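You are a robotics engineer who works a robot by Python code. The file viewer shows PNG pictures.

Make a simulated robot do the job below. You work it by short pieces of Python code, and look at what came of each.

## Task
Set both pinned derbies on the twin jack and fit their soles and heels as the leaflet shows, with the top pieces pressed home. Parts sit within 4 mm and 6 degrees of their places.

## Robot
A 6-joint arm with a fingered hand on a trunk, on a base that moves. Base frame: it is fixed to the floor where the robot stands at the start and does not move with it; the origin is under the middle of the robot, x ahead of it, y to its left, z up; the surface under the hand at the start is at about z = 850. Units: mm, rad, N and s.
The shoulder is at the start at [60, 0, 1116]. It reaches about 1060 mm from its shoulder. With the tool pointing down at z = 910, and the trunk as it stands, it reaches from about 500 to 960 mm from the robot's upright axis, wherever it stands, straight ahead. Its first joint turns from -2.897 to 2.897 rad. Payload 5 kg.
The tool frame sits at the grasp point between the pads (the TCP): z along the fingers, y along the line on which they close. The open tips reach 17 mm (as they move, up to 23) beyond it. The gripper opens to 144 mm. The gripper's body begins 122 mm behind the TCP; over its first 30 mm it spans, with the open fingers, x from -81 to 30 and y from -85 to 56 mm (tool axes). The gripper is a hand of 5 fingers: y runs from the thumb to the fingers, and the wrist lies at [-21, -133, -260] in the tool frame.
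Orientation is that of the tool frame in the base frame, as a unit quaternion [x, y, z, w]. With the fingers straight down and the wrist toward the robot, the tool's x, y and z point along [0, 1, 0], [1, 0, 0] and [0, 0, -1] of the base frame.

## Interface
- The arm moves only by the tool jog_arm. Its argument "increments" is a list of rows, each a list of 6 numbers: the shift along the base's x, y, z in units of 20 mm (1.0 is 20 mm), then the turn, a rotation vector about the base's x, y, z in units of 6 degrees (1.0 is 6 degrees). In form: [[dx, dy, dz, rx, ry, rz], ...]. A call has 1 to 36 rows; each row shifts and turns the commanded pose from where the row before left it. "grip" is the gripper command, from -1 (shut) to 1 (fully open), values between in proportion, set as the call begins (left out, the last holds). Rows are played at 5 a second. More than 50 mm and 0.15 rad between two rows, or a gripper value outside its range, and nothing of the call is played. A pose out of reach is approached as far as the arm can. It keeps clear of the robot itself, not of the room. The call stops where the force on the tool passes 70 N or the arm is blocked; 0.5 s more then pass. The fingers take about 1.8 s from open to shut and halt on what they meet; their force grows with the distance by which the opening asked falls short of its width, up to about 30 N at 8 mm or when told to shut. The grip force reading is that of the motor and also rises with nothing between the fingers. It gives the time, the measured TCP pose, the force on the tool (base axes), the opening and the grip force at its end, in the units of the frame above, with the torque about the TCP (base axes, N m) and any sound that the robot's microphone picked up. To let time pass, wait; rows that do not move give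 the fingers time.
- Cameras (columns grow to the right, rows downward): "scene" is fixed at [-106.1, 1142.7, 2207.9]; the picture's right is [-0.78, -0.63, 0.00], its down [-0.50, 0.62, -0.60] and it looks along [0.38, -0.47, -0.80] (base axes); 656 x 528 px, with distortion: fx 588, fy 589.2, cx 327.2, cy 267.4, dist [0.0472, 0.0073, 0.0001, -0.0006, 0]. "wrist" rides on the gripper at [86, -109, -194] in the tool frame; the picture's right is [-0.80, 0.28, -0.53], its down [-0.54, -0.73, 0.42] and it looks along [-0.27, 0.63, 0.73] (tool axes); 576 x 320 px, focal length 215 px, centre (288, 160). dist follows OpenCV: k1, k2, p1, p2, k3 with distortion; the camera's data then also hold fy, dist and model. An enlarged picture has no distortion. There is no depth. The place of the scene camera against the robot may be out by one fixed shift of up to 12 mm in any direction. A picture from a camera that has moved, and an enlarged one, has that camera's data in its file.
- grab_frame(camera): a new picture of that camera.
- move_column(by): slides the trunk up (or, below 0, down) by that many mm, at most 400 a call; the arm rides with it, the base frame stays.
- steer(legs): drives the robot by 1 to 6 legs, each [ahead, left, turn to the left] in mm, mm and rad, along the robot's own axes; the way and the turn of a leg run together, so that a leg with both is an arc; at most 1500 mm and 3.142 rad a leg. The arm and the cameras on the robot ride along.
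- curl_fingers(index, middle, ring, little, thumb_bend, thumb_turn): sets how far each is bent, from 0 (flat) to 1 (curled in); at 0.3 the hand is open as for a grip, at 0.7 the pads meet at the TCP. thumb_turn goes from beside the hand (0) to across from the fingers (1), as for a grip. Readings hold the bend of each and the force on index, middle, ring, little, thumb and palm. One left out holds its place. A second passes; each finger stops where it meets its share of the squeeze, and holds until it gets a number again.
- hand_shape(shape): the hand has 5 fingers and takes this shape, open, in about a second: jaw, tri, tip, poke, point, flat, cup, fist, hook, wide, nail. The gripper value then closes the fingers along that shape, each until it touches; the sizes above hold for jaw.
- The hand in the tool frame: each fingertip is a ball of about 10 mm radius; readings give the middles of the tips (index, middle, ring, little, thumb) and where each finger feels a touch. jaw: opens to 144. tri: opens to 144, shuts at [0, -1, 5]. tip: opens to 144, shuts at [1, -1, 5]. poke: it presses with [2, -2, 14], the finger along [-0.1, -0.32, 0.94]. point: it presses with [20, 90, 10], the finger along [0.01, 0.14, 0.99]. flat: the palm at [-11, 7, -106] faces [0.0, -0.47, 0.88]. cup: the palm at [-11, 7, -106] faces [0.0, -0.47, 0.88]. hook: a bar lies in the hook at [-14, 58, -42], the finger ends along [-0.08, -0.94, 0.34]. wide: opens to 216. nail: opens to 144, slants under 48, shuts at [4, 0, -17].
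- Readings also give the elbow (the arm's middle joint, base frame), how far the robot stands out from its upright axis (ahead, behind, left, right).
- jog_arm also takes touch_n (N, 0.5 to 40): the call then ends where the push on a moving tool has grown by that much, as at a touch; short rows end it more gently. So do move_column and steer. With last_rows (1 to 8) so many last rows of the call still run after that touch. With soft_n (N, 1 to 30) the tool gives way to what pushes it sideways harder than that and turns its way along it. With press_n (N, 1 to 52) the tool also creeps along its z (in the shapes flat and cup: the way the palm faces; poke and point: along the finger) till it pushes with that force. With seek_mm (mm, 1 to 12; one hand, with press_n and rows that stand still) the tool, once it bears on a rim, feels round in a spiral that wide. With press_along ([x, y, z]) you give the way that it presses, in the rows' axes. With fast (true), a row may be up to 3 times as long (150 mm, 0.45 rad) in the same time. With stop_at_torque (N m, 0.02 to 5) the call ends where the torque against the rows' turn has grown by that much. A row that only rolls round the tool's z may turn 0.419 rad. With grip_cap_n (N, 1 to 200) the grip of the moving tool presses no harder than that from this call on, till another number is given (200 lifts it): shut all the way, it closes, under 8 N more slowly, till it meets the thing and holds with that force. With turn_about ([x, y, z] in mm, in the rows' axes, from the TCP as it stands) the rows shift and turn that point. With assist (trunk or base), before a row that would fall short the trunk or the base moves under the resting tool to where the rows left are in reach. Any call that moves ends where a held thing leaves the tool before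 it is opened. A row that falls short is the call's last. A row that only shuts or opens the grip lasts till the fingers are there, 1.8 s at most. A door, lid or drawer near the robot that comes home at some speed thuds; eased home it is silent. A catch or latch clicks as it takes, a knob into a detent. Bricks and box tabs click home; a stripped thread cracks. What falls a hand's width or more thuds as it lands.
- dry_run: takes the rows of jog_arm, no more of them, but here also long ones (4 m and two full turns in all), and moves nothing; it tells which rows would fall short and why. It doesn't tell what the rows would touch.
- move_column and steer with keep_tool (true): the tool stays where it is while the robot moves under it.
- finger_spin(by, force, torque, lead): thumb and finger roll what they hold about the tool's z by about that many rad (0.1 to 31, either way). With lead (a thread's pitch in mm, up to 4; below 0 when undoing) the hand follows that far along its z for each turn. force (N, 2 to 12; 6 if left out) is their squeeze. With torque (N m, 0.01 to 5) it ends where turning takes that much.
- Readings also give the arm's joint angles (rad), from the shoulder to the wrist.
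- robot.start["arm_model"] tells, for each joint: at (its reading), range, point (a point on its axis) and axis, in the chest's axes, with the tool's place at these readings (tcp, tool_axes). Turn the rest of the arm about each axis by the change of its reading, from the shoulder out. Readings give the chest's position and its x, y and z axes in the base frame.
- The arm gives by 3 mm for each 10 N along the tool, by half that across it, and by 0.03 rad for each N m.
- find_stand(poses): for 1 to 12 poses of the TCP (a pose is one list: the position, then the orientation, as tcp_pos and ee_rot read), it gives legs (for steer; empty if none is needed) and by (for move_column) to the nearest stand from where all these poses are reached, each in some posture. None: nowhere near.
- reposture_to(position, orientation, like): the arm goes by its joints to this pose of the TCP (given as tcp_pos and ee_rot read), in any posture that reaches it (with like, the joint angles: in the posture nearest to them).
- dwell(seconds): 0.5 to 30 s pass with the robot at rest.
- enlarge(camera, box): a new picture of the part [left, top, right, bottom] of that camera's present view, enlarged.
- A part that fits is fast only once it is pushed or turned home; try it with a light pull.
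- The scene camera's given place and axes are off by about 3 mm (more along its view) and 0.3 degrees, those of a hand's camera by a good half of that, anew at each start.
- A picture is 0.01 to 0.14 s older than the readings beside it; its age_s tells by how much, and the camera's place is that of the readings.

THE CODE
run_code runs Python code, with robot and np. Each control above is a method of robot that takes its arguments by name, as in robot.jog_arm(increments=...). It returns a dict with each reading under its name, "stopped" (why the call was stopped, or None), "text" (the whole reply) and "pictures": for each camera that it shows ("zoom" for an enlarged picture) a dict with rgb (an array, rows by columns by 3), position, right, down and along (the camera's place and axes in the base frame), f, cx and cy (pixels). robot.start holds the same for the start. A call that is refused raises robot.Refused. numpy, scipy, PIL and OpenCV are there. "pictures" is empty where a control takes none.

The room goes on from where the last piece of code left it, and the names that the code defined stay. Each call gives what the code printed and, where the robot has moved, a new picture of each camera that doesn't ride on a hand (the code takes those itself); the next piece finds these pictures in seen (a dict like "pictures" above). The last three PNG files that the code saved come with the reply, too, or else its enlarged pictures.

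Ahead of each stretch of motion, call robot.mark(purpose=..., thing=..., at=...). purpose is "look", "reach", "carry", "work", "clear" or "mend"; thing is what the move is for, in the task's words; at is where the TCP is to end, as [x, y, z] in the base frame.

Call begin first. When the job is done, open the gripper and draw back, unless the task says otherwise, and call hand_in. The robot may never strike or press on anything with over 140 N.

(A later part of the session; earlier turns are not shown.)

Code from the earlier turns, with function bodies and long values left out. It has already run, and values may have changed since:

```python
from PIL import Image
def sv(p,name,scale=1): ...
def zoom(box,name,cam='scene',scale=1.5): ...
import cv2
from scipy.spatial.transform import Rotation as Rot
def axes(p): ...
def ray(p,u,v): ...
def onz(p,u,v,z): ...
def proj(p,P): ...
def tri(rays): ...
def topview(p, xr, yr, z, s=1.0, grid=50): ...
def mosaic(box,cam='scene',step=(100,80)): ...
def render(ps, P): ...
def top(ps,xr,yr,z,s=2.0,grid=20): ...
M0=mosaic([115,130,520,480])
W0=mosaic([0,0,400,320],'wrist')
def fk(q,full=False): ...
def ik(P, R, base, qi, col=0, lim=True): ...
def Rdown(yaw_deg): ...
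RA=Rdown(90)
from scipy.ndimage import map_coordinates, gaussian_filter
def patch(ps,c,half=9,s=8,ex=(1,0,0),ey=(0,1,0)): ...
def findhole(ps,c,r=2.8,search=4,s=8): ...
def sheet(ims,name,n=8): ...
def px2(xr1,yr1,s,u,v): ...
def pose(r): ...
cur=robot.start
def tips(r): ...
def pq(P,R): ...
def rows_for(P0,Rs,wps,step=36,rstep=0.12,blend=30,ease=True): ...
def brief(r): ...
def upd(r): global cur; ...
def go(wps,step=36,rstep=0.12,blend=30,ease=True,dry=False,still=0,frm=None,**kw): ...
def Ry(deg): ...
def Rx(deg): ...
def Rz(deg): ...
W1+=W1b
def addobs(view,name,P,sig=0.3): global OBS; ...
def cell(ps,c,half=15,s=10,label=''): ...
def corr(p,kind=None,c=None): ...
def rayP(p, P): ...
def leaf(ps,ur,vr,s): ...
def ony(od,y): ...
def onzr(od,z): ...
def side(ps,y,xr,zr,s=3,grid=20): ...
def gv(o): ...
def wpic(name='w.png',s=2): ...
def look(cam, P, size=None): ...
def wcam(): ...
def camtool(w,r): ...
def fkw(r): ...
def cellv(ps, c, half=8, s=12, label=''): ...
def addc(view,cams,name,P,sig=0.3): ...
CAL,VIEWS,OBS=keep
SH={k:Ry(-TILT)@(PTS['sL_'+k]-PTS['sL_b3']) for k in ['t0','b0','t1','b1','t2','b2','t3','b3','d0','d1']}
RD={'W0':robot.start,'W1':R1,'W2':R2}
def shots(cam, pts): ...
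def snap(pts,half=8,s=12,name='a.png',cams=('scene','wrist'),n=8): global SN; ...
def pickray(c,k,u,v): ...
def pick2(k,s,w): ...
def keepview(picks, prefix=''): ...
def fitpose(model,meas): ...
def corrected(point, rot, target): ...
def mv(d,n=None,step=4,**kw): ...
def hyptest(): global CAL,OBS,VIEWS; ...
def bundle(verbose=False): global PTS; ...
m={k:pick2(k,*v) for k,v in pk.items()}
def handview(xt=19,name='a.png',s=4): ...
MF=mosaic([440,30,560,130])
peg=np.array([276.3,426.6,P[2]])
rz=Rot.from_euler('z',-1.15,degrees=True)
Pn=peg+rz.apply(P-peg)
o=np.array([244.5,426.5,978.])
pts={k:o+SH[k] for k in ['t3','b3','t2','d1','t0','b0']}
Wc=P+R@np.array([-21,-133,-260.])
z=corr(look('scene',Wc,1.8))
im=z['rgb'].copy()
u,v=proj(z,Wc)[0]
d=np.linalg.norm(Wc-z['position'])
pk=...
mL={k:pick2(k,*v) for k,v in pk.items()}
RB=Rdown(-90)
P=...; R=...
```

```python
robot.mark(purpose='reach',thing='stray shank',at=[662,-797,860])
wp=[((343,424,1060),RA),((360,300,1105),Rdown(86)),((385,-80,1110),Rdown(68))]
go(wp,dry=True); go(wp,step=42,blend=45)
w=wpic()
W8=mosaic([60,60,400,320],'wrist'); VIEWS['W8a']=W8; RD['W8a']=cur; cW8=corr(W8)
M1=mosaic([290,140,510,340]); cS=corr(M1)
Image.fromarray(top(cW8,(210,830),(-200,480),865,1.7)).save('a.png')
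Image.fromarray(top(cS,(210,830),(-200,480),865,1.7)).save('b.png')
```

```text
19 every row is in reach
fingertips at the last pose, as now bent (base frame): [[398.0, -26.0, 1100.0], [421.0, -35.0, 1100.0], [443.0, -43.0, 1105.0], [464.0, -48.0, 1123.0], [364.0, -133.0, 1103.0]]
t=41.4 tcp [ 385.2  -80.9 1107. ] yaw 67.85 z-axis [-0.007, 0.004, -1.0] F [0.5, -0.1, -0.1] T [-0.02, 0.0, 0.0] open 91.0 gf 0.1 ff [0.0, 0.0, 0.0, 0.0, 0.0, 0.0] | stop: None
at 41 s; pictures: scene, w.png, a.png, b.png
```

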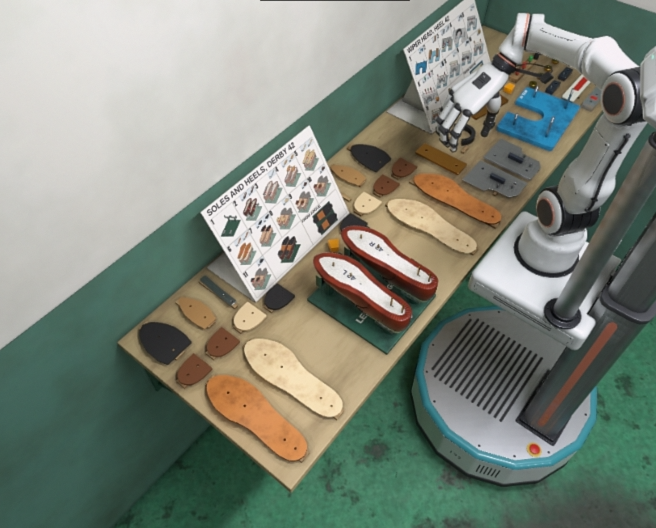

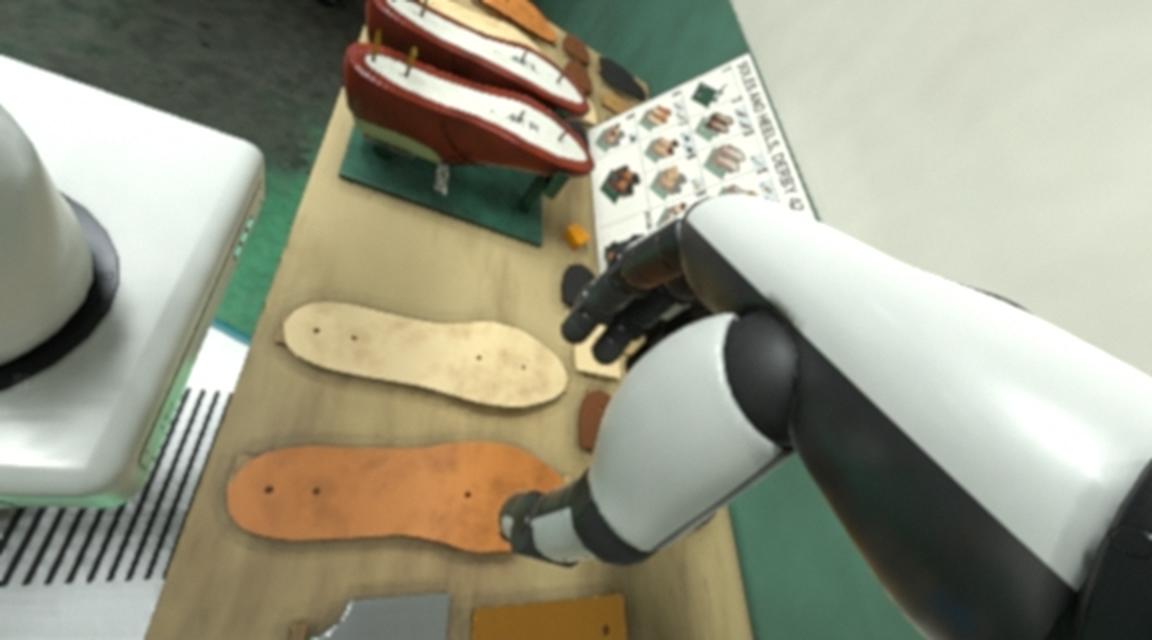

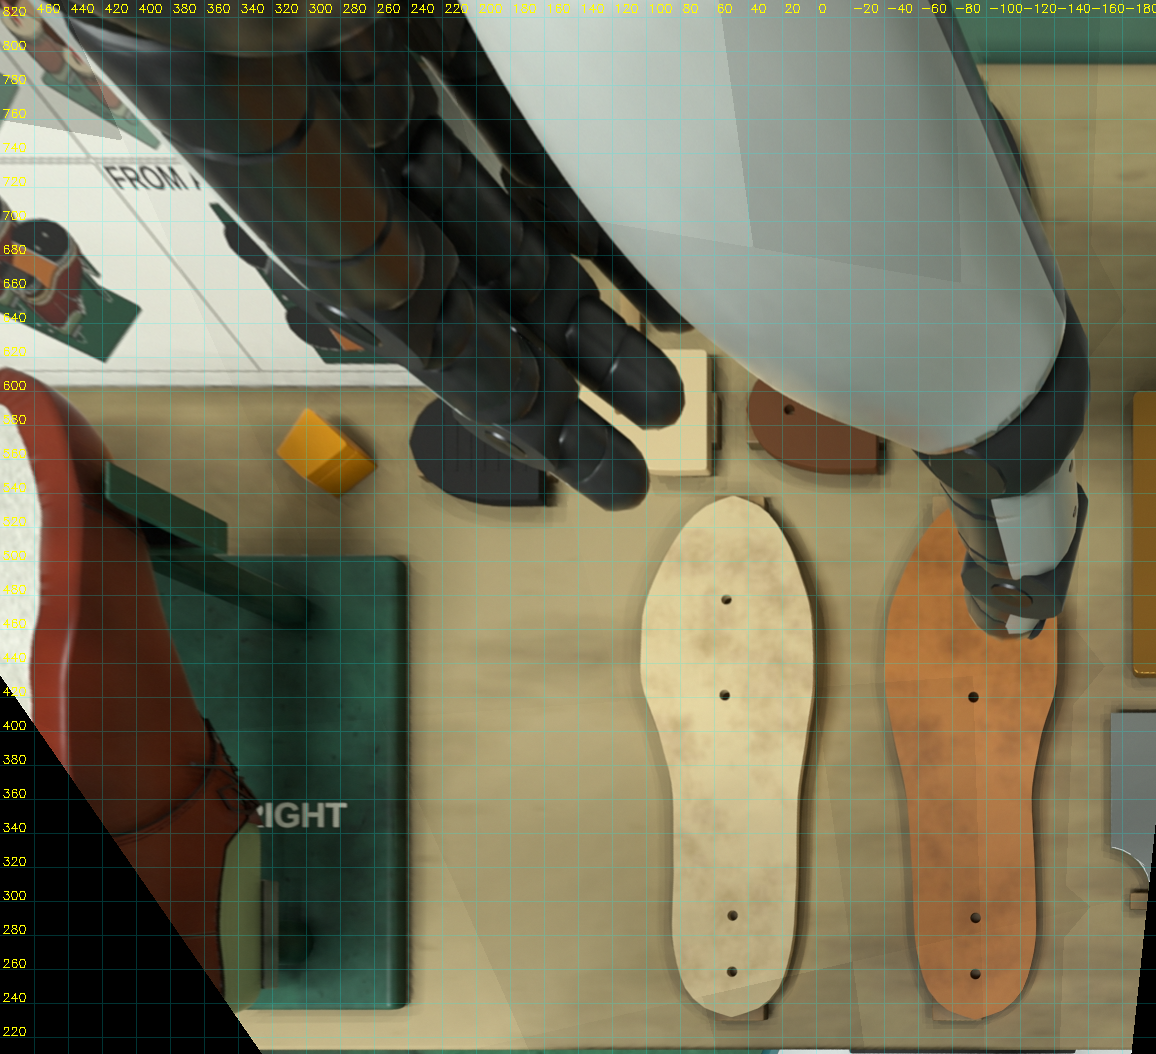

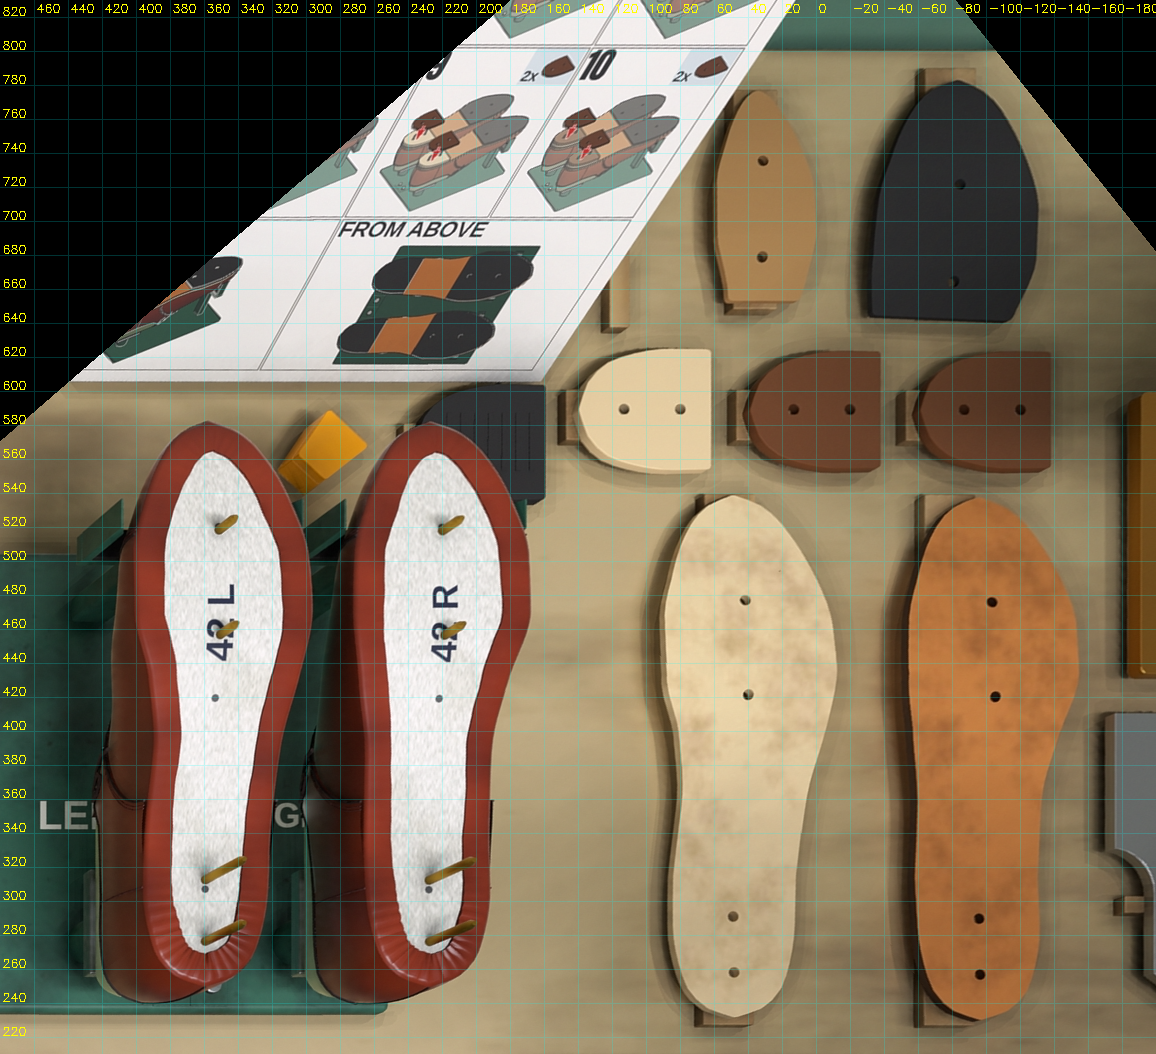

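```python
ims=[]
for nm,g in {'midR0':(474.5,48,873),'midR1':(418.5,48,875),'midR2':(291.5,49,864),'midR3':(258.5,49,865),'outR1':(418,-92,876),'outR2':(290,-94,865),'outR3':(257,-94,866),'b1R1':(589,14,865)}.items():
    Q,im=findhole(cW8,g,r=3.15,search=4); addc('W8a',cW8,nm,Q,0.3); ims.append(im); print(nm,Q)
sheet(ims,'b.png',8)
bundle(); 
for k in PTS:
    if k[:4] in('midR','outR','midL','outL') or k[:2] in('cr','b1','b2','fi','ha'): print(k,PTS[k])
PIN={}
for s_,y in (('L',426.2),('R',306.0)):
    for k,x,z in (('t3',244.5,1012.4),('t2',277.6,1012.4),('t1',404.1,1005.9),('t0',460.5,1004.7)): PIN[s_+k]=np.array([x,y,z])
snap(PIN,half=6,s=16)
```

```text
midR0 [473.62  49.25 873.  ]
midR1 [417.75  49.25 875.  ]
midR2 [291.75  49.88 864.  ]
midR3 [258.62  49.75 865.  ]
outR1 [416.38 -93.75 876.  ]
outR2 [290.25 -93.5  865.  ]
outR3 [257.25 -93.62 866.  ]
b1R1 [589.25  16.12 865.  ]
S [ 3.05  6.73 -7.13  1.94  0.39 -3.1 ] W [ 1.39  1.83  0.27  1.58 -2.15  1.9 ]
views [[-0.61 -0.41 -0.29 -0.25  0.35 -0.15]
 [ 0.74  0.31 -0.09  0.21 -0.39  0.03]
 [ 0.01 -0.04  0.17 -0.06  0.02 -0.01]
 [-0.05  0.54 -0.34  0.68 -0.03  0.21]]
rms 0.285875020844622 []
b1L0 [589.58 711.14 865.12]
b1L1 [589.6  744.2  865.21]
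b1R1 [588.54  14.41 865.74]
b2L0 [589.79 811.1  865.15]
b2L1 [589.77 844.39 865.03]
crL0 [589.4  610.68 865.15]
crL1 [589.45 643.73 865.09]
crR0 [588.6   80.96 865.93]
crR1 [588.71 113.93 865.86]
crad_a [478.65 474.3  985.37]
crad_b [478.59 377.87 984.99]
crad_c [479.02 354.58 984.18]
fillL0 [735.   699.85 865.88]
fillL1 [678.94 699.92 865.29]
fillR0 [734.1   32.88 866.35]
fillR1 [678.08  32.91 865.87]
halfL0 [727.81 817.83 866.64]
halfL1 [671.79 817.88 865.04]
midL0 [474.85 685.09 871.43]
midL1 [418.83 685.14 873.68]
midL2 [292.52 685.35 863.49]
midL3 [259.52 685.41 864.06]
midR0 [473.88  48.07 872.26]
midR1 [417.96  48.21 873.93]
midR2 [291.92  48.3  863.8 ]
midR3 [258.89  48.35 864.44]
outL0 [475.01 818.23 872.45]
outL1 [419.04 818.27 874.54]
outL2 [292.82 818.28 864.43]
outL3 [259.73 818.28 865.15]
outR1 [416.46 -94.9  875.38]
outR2 [290.35 -94.8  865.35]
outR3 [257.4  -94.82 865.49]
at 41 s; pictures: b.png, a.png
```

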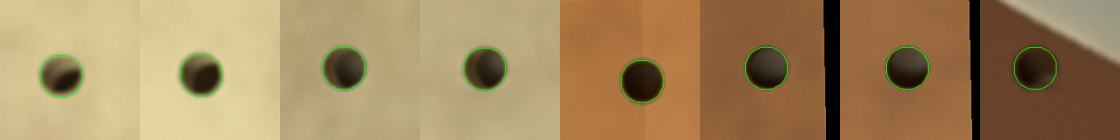

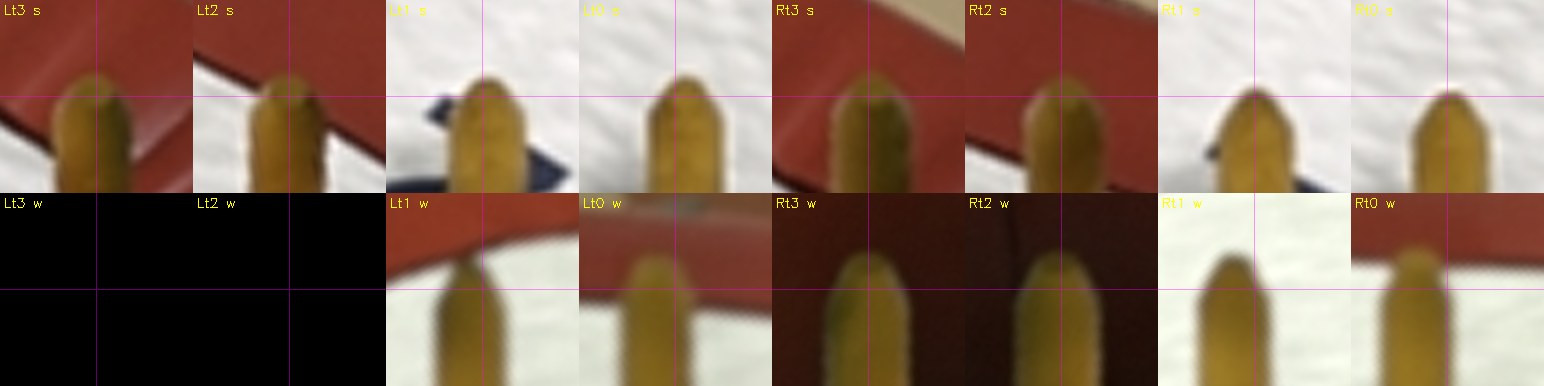

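```python
pk={'Lt3':((95,89),None),'Lt2':((288,89),None),'Lt1':((487,91),(468,263)),'Lt0':((686,89),(657,263)),'Rt3':((871,87),(868,260)),'Rt2':((1063,90),(1058,259)),'Rt1':((1256,102),(1234,263)),'Rt0':((1450,105),(1416,258))}
for k,(s_,w_) in pk.items():
    o,d=pickray('s',k,*s_); addc('S',SN['cor']['scene'],k,o+d*1500,0.25)
    if w_: o,d=pickray('w',k,*w_); addc('W8a',SN['cor']['wrist'],k,o+d*300,0.4)
OBS=[(a,{'8_t3':'Lt3','8_t2':'Lt2','8_t0':'Lt0'}.get(b,b),c,s) for a,b,c,s in OBS if not(a=='S' and b in('8_t3','8_t2','8_t0'))]
bundle(); 
for k in PIN: print(k,PTS.get(k))
upd(robot.steer(legs=[[-10,-620,0]])); print(cur['robot x, y, heading'],cur['stands out'])
w=wpic()
```

```text
S [ 3.22  7.08 -7.8   1.59  0.14 -3.03] W [ 1.48  1.6   0.27  1.98 -2.02  2.16]
views [[-0.63 -0.36 -0.25 -0.23  0.39 -0.15]
 [ 0.74  0.3  -0.06  0.2  -0.39  0.03]
 [ 0.14 -0.34  0.09 -0.21 -0.08  0.13]
 [-0.08  0.62 -0.29  0.93 -0.03  0.16]]
rms 0.28410526528080526 []
Lt3 [ 244.71  426.09 1012.9 ]
Lt2 [ 277.79  426.09 1012.91]
Lt1 [ 403.69  426.18 1006.66]
Lt0 [ 459.81  425.83 1005.48]
Rt3 [ 244.42  306.   1013.37]
Rt2 [ 277.46  306.2  1013.33]
Rt1 [ 403.49  306.74 1006.42]
Rt0 [ 459.48  307.13 1005.56]
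t=44.9 tcp [ 374.3 -701.5 1107.5] yaw 67.40 z-axis [-0.006, -0.001, -1.0] F [0.2, 0.1, 0.0] T [-0.05, -0.02, 0.02] open 91.0 gf 0.1 ff [0.1, 0.0, 0.1, 0.1, 0.0, 0.0] | stop: None 
[-9.6, -615.1, -0.006] [482.0, 319.0, 319.0, 319.0]
at 45 s; pictures: scene, w.png
```

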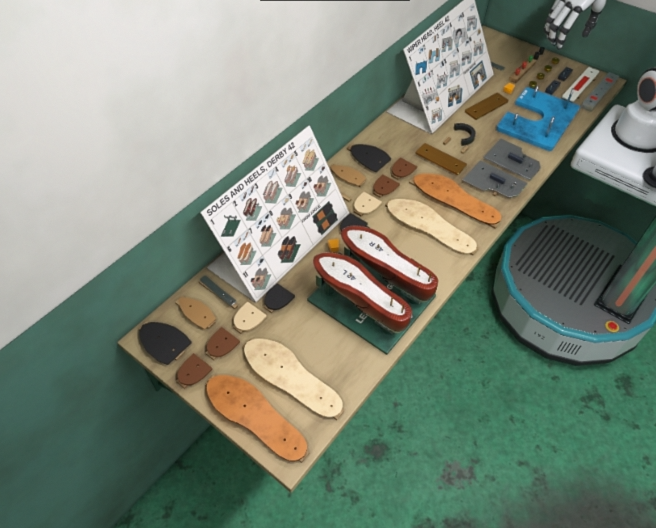

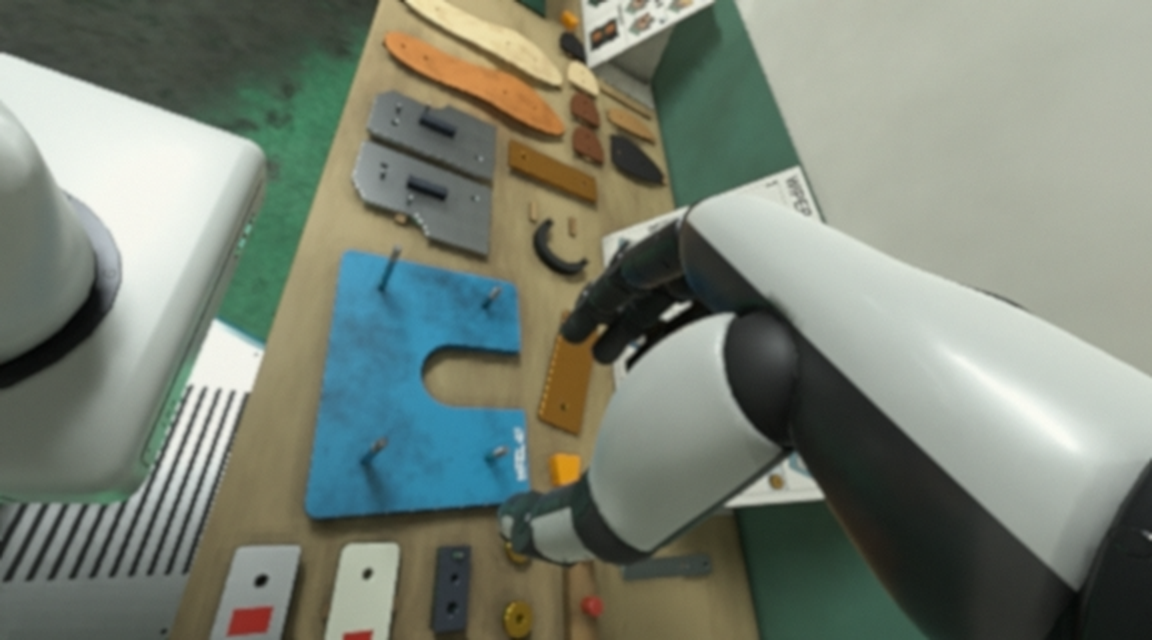

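```python
W9=mosaic([200,220,430,320],'wrist'); cW9=corr(W9); R9=cur
MF=mosaic([440,20,620,130]); cF=corr(MF)
Image.fromarray(top(cW9,(500,830),(-900,-700),852,4,10)).save('a.png')
Image.fromarray(top(cF,(400,830),(-1040,-700),852,3,20)).save('b.png')
Image.fromarray(top(cW9,(400,830),(-1040,-700),852,3,20)).save('c.png')
```

```text
at 45 s; pictures: a.png, b.png, c.png
```

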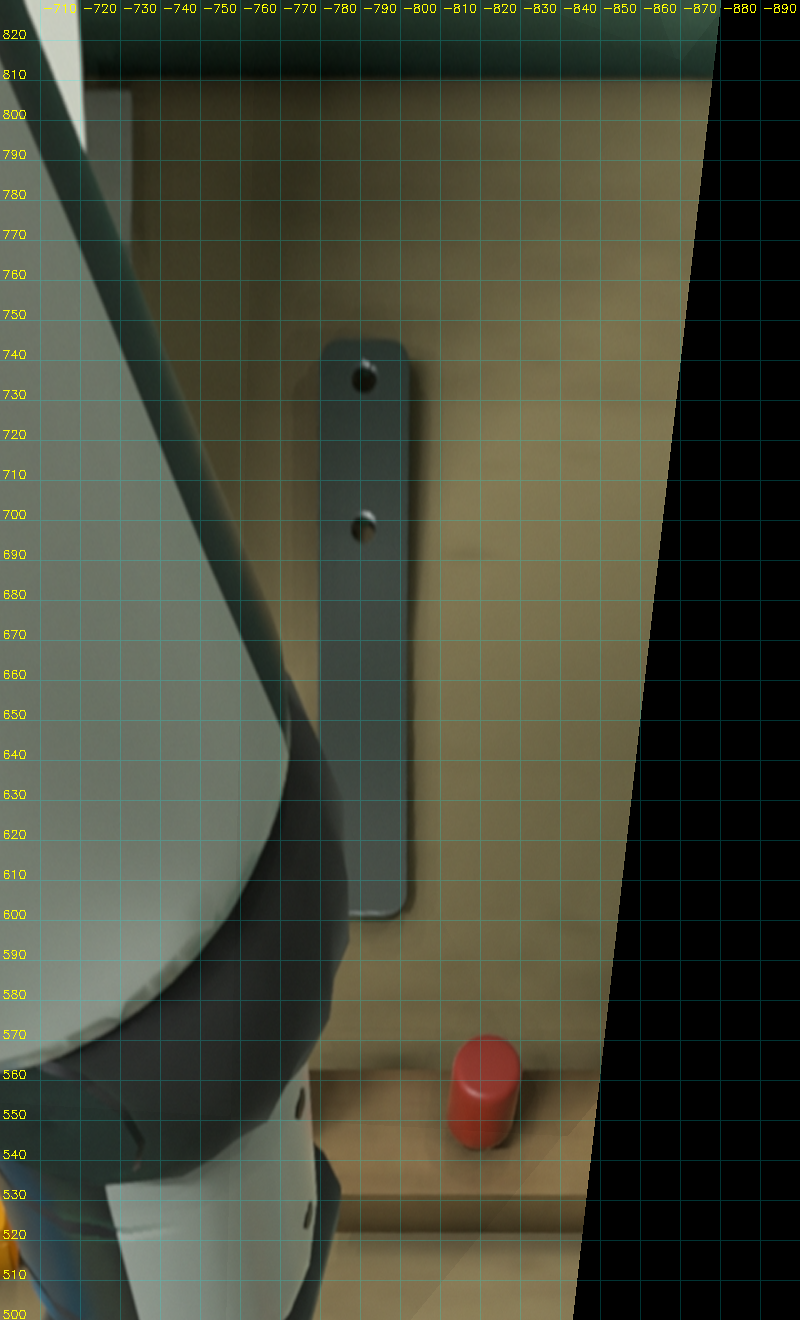

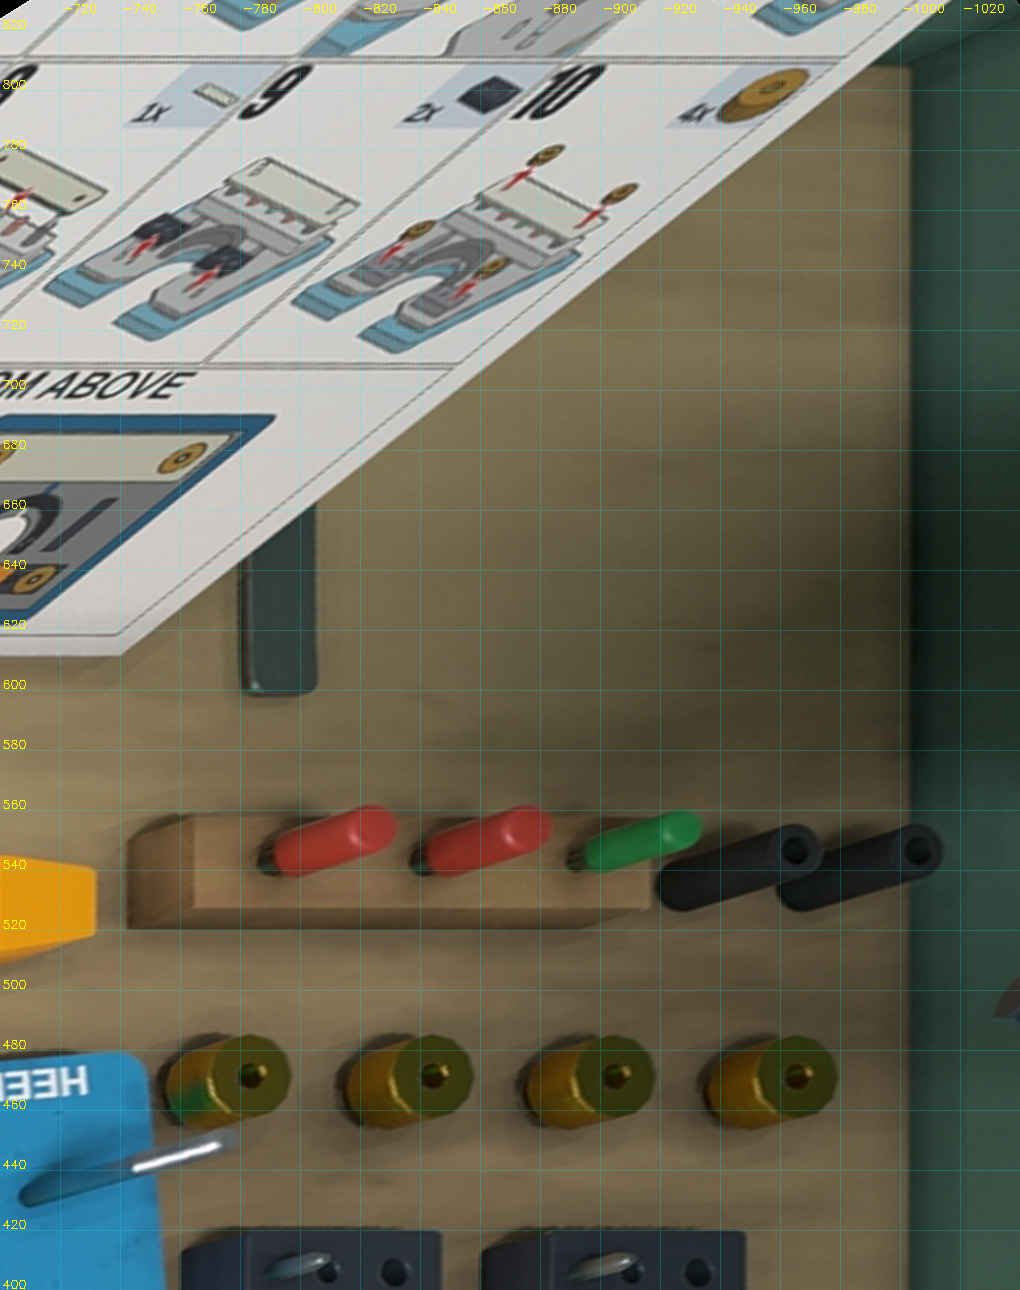

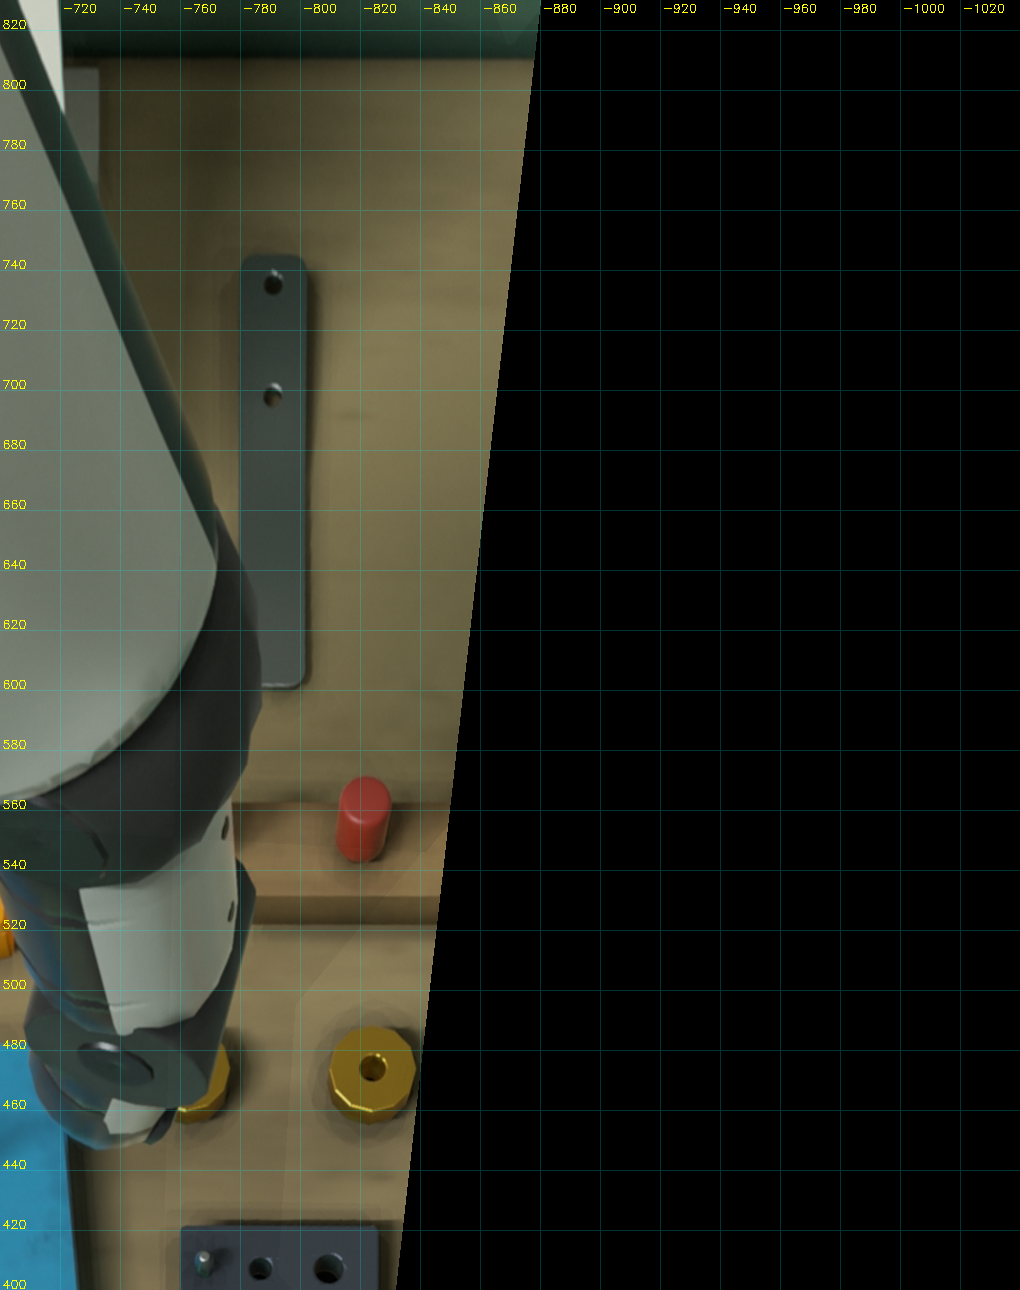

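```python
cw=corr(w); cs=corr(seen['scene'])
def edge_pt(p,u,v0,v1):
    col=p['rgb'][v0:v1,u].astype(float)[:,0]; k=np.argmax(np.abs(np.diff(gaussian_filter(col,1)))); return ray(p,u,v0+k+0.5)
rs=[edge_pt(cs,u,a,b) for u,a,b in [(50,290,340),(150,220,270),(400,25,60)]]
for o,d in rs: print('scene: z at x=810,820,830',[round((o+d*(x-o[0])/d[0])[2],1) for x in (810,820,830)])
row=cw['rgb'][40,350:420,0].astype(float); k=np.argmax(np.abs(np.diff(gaussian_filter(row,1)))); o,d=ray(cw,350+k+0.5,40)
print('wrist',[round((o+d*(x-o[0])/d[0])[2],1) for x in (810,820,830)])
z=zoom([455,0,564,88],'a.png'); zc=corr(z)
Image.fromarray(top(corr(W0),(640,800),(590,660),866,6,10)).save('b.png')
```

```text
scene: z at x=810,820,830 [np.float64(1110.2), np.float64(1098.3), np.float64(1086.3)]
scene: z at x=810,820,830 [np.float64(1110.1), np.float64(1098.2), np.float64(1086.3)]
scene: z at x=810,820,830 [np.float64(1110.1), np.float64(1098.2), np.float64(1086.2)]
wrist [np.float64(1103.7), np.float64(1100.1), np.float64(1096.5)]
at 45 s; pictures: a.png, b.png
```

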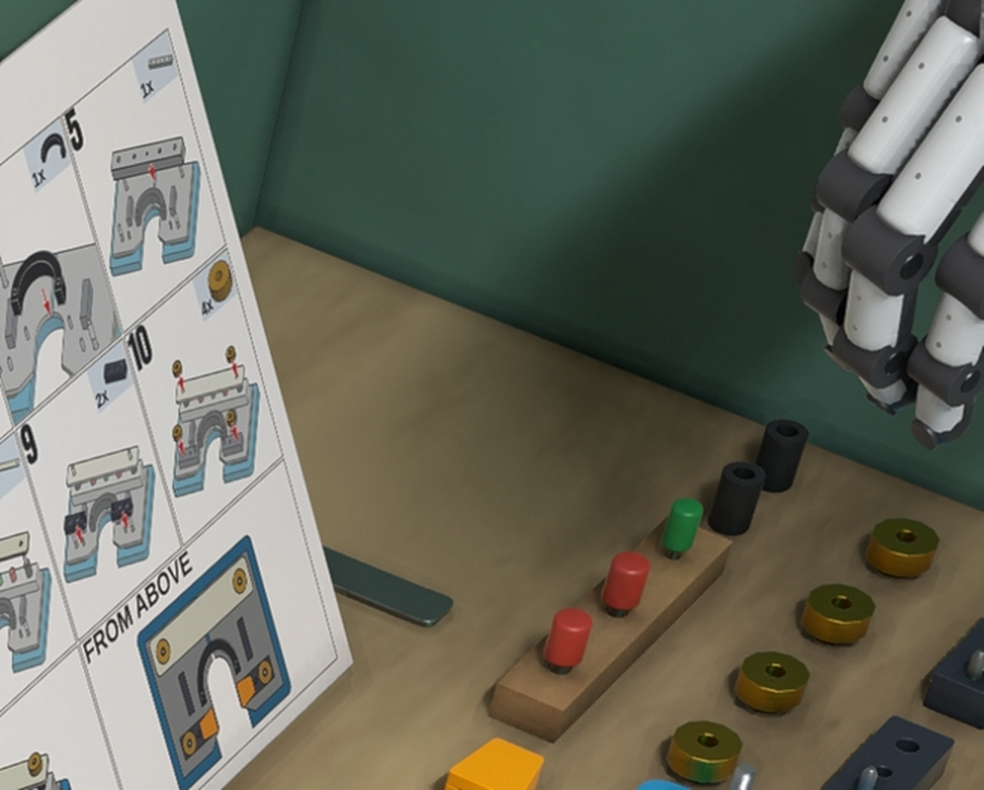

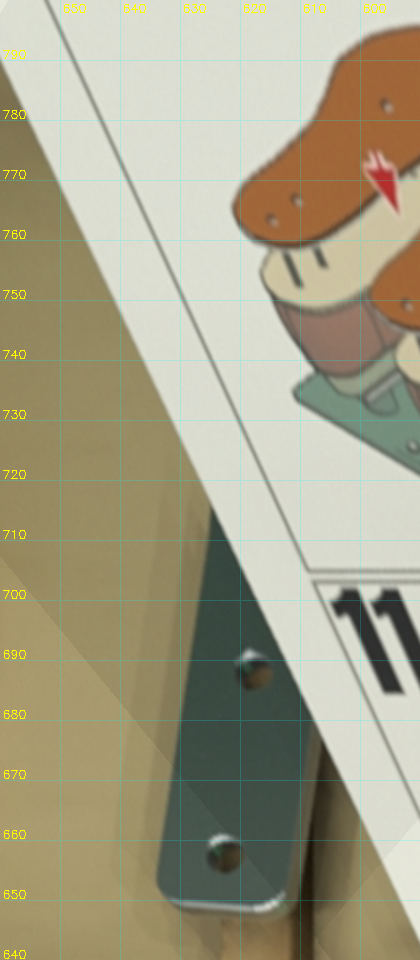

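```python
cS0=corr(M0);cW0=corr(W0);cW1=corr(W1)
Image.fromarray(np.hstack([top(cS0,(635,800),(595,645),866,7,10),top(cW0,(635,800),(595,645),866,7,10),top(cW1,(635,800),(595,645),866,7,10),top(cW9,(585,750),(-815,-765),856,7,10)])).save('a.png')
print(cW9[0]['position'],cS0[0]['position'],cW0[0]['position'],cW1[0]['position'])
```

```text
[ 257.14 -769.74 1302.6 ] [-102.88 1149.78 2200.1 ] [ 374.13  323.68 1371.22] [ 252.43  340.61 1320.43]
at 45 s; pictures: a.png
```

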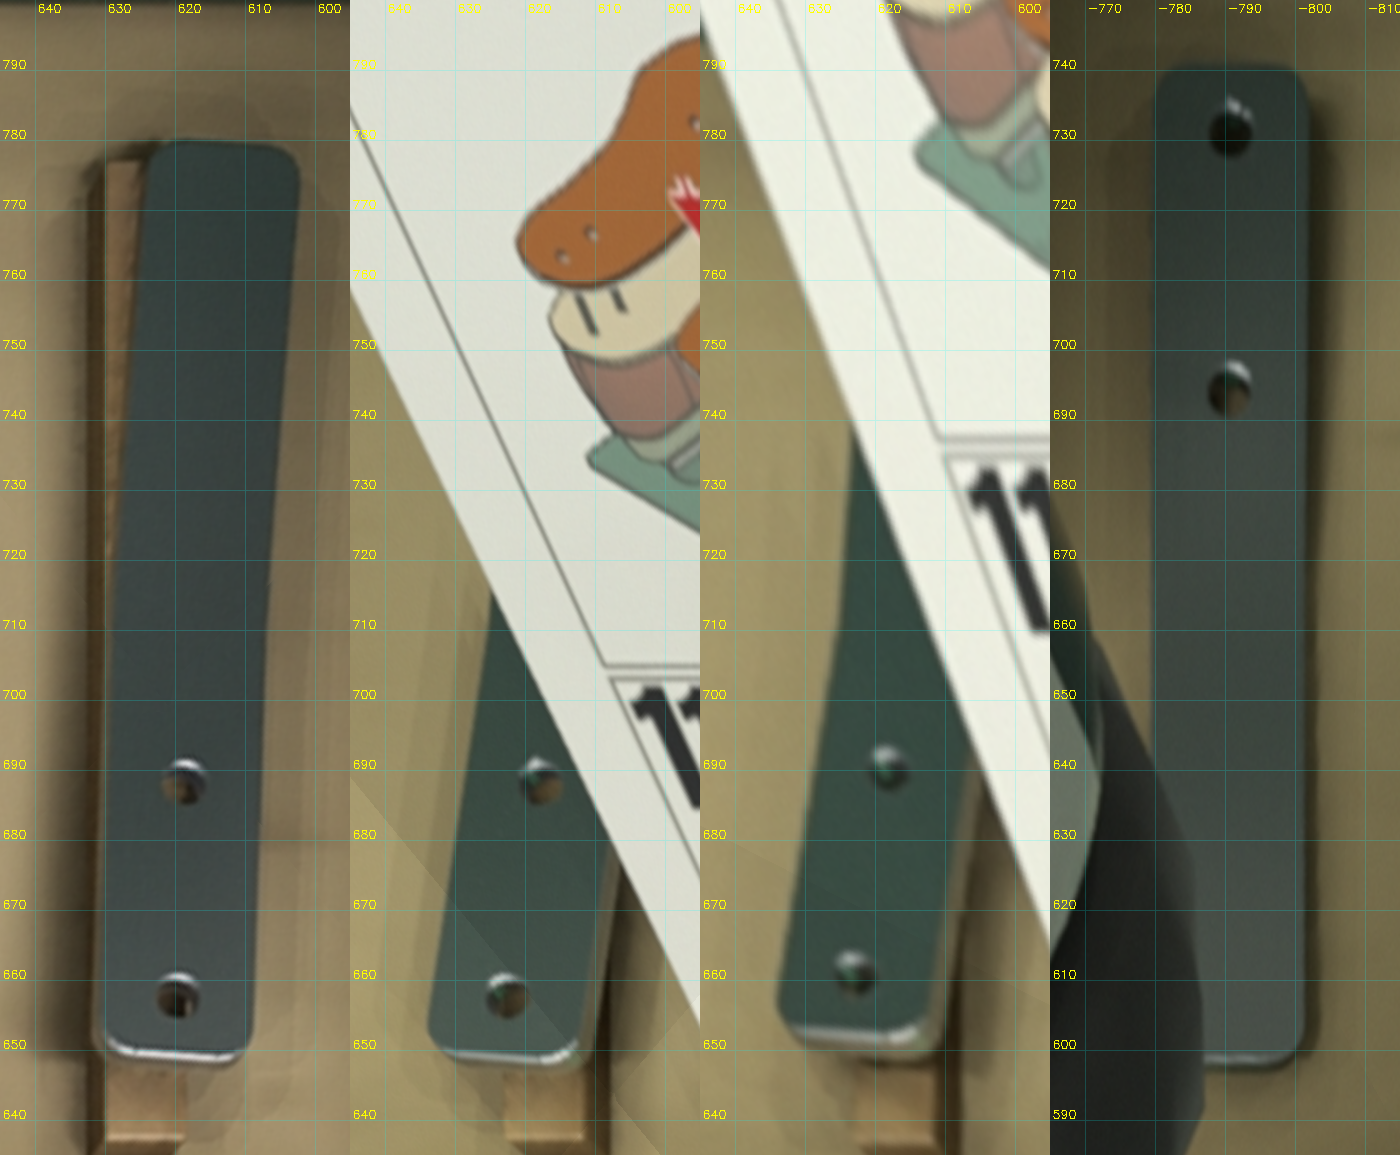

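```python
upd(robot.hand_shape(shape='nail')); print(cur['text'])
Rs=Rdown(90)
wp=[((480,-785,1040),Rdown(84)),((560,-797,985),Rs)]
go(wp+[((662,-797,930),Rs),((662,-793,850),Rs)],dry=True)
go(wp,grip=gv(34)); print(cur['text'])
w=wpic(); sv(look('scene',pose(cur)[0]+[0,0,20],1.0),'a.png',1.5)
```

```text
t=45.8 tcp [ 374.3 -701.9 1107.7] yaw 67.40 z-axis [-0.006, -0.001, -1.0] F [-0.3, -0.9, 0.0] T [0.06, -0.02, 0.0] open 130.0 gf 0.1 ff [0.1, 0.1, 0.1, 0.0, 0.0, 0.1] | stop: None 
clock: 45.8
tcp_pos: [374.3, -701.9, 1107.7]
ee_rot: [0.196, 0.981, -0.001, -0.003]
wrist_force: [-0.3, -0.9, 0.0]
torque: [0.06, -0.02, 0.0]
opening: 130.0
grasp_force: 0.1
shape: nail
bend: [0.31, 0.9, 0.94, 0.93, 0.34, 0.98]
finger forces: [0.1, 0.1, 0.1, 0.0, 0.0, 0.1]
fingertips: [[-0.3, 80.5, 3.5], [-13.0, -5.2, -60.8], [-36.2, -10.4, -75.5], [-51.5, -13.5, -80.3], [-0.1, -82.6, 3.4]]
joint angles: [0.623, -0.204, 0.0, 2.121, 0.099, 1.726, -2.489]
elbow: [19.2, -597.4, 1470.3]
trunk travel left (down, up): [-525.0, 65.0]
robot x, y, heading: [-9.6, -615.1, -0.006]
stands out: [481.0, 319.0, 319.0, 319.0]
chest position: [-11.5, -618.0, 1116.0]
chest axes: [[1.0, -0.0063, -0.0002], [0.0063, 1.0, -0.0001], [0.0002, 0.0001, 1.0]]
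14 every row is in reach
fingertips at the last pose, as now bent (base frame): [[662.0, -712.0, 845.0], [675.0, -798.0, 915.0], [697.0, -803.0, 927.0], [713.0, -806.0, 934.0], [662.0, -876.0, 846.0]]
t=49.2 tcp [ 560.5 -797.   983.2] yaw 90.11 z-axis [0.0, 0.0, -1.0] F [0.5, 0.4, 0.2] T [0.02, -0.01, -0.01] open 33.8 gf 0.1 ff [0.1, 0.0, 0.1, 0.0, 0.0, 0.1] | stop: None 
clock: 49.2
tcp_pos: [560.5, -797.0, 983.2]
ee_rot: [-0.001, 1.0, 0.0, 0.0]
wrist_force: [0.5, 0.4, 0.2]
torque: [0.02, -0.01, -0.01]
opening: 33.8
grasp_force: 0.1
shape: nail
bend: [0.71, 0.93, 0.95, 0.96, 0.48, 1.0]
finger forces: [0.1, 0.0, 0.1, 0.0, 0.0, 0.1]
fingertips: [[2.7, 26.6, -15.8], [-13.1, -4.6, -67.2], [-34.4, -9.7, -78.6], [-51.8, -12.1, -88.0], [3.1, -27.8, -18.0]]
joint angles: [0.524, 0.593, 0.0, 1.424, -0.019, 1.812, -2.817]
elbow: [246.3, -733.1, 1389.4]
joints allow a turn about the tool's z of: [1.571, -0.175]
trunk travel left (down, up): [-525.0, 65.0]
robot x, y, heading: [-9.6, -615.1, -0.006]
stands out: [662.0, 319.0, 319.0, 376.0]
chest position: [-9.6, -616.9, 1116.6]
chest axes: [[1.0, -0.0063, -0.0012], [0.0063, 1.0, 0.0004], [0.0012, -0.0004, 1.0]]
at 49 s; pictures: scene, w.png, a.png
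```

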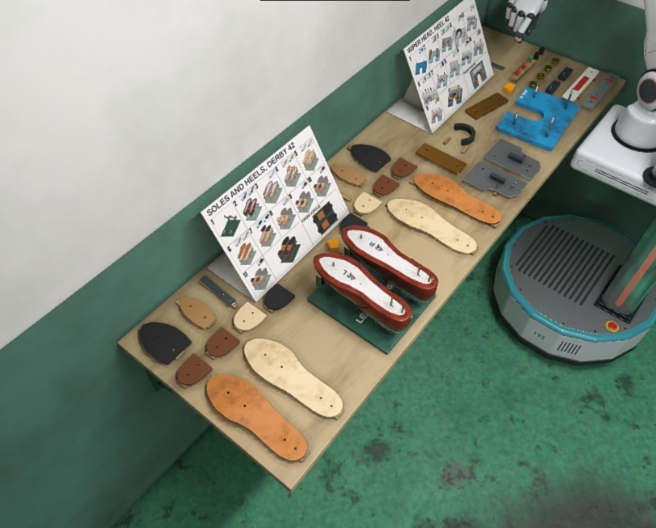

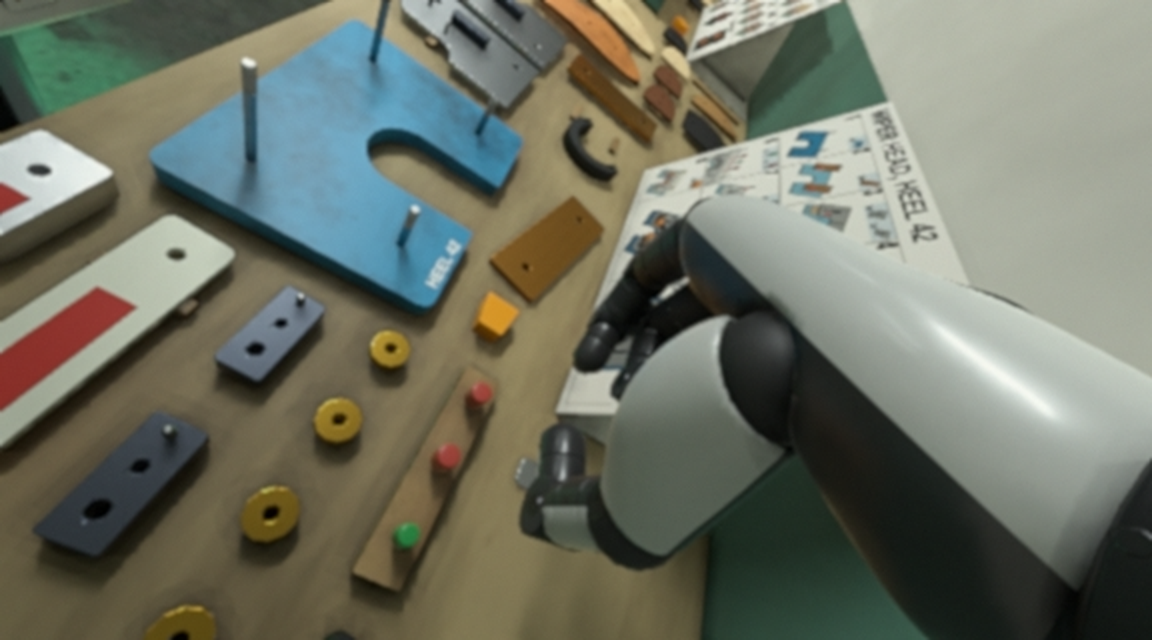

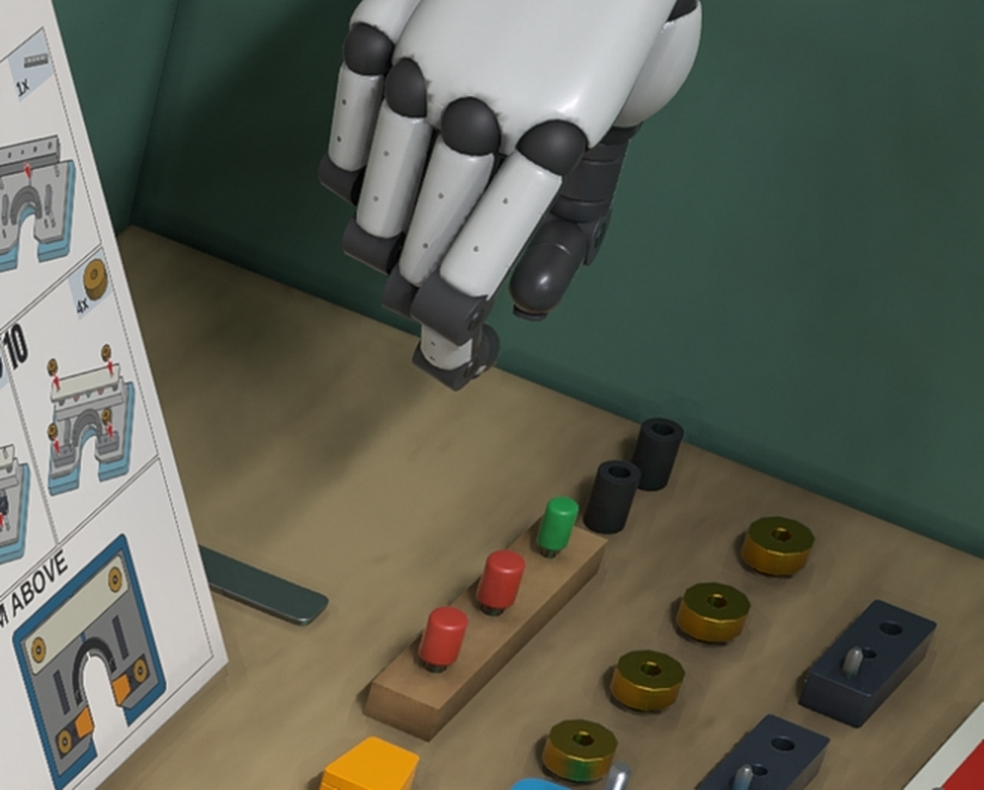

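```python
zs=corr(look('scene',pose(cur)[0]+[0,0,20],1.0)); P,R=pose(cur)
def intool(p,u,v,xt):
    o,d=ray(p,u,v); o2=R.T@(o-P); d2=R.T@d; return o2+d2*(xt-o2[0])/d2[0]
for nm,u,v,xt in [('PIP',478,315,16),('DIP',481,362,14),('MCP',553,150,10),('midMCP',470,126,-15),('ringMCP',405,88,-39),('litMCP',368,50,-60),('thumb tip',537,290,3),('thumbIP',598,238,13),('nail',530,316,3)]:
    print(nm,intool(zs,u/1.5,v/1.5,xt))
zw=robot.enlarge(camera='wrist',box=[230,90,410,290])['pictures']['zoom']; 
zw1=robot.enlarge(camera='wrist',box=[265,95,385,205])['pictures']['zoom']; sv(zw1,'a.png',2)
zw2=robot.enlarge(camera='wrist',box=[240,185,360,295])['pictures']['zoom']; sv(zw2,'b.png',2)
```

```text
PIP [ 16.    69.77 -58.86]
DIP [ 14.    45.42 -26.23]
MCP [  10.     21.22 -101.82]
midMCP [ -15.     47.14 -114.29]
ringMCP [ -39.     59.87 -126.67]
litMCP [ -60.     51.76 -130.82]
thumb tip [  3.   -28.17 -17.28]
thumbIP [ 13.   -52.19 -32.09]
nail [  3.   -28.9   -5.59]
at 49 s; pictures: a.png, b.png
```

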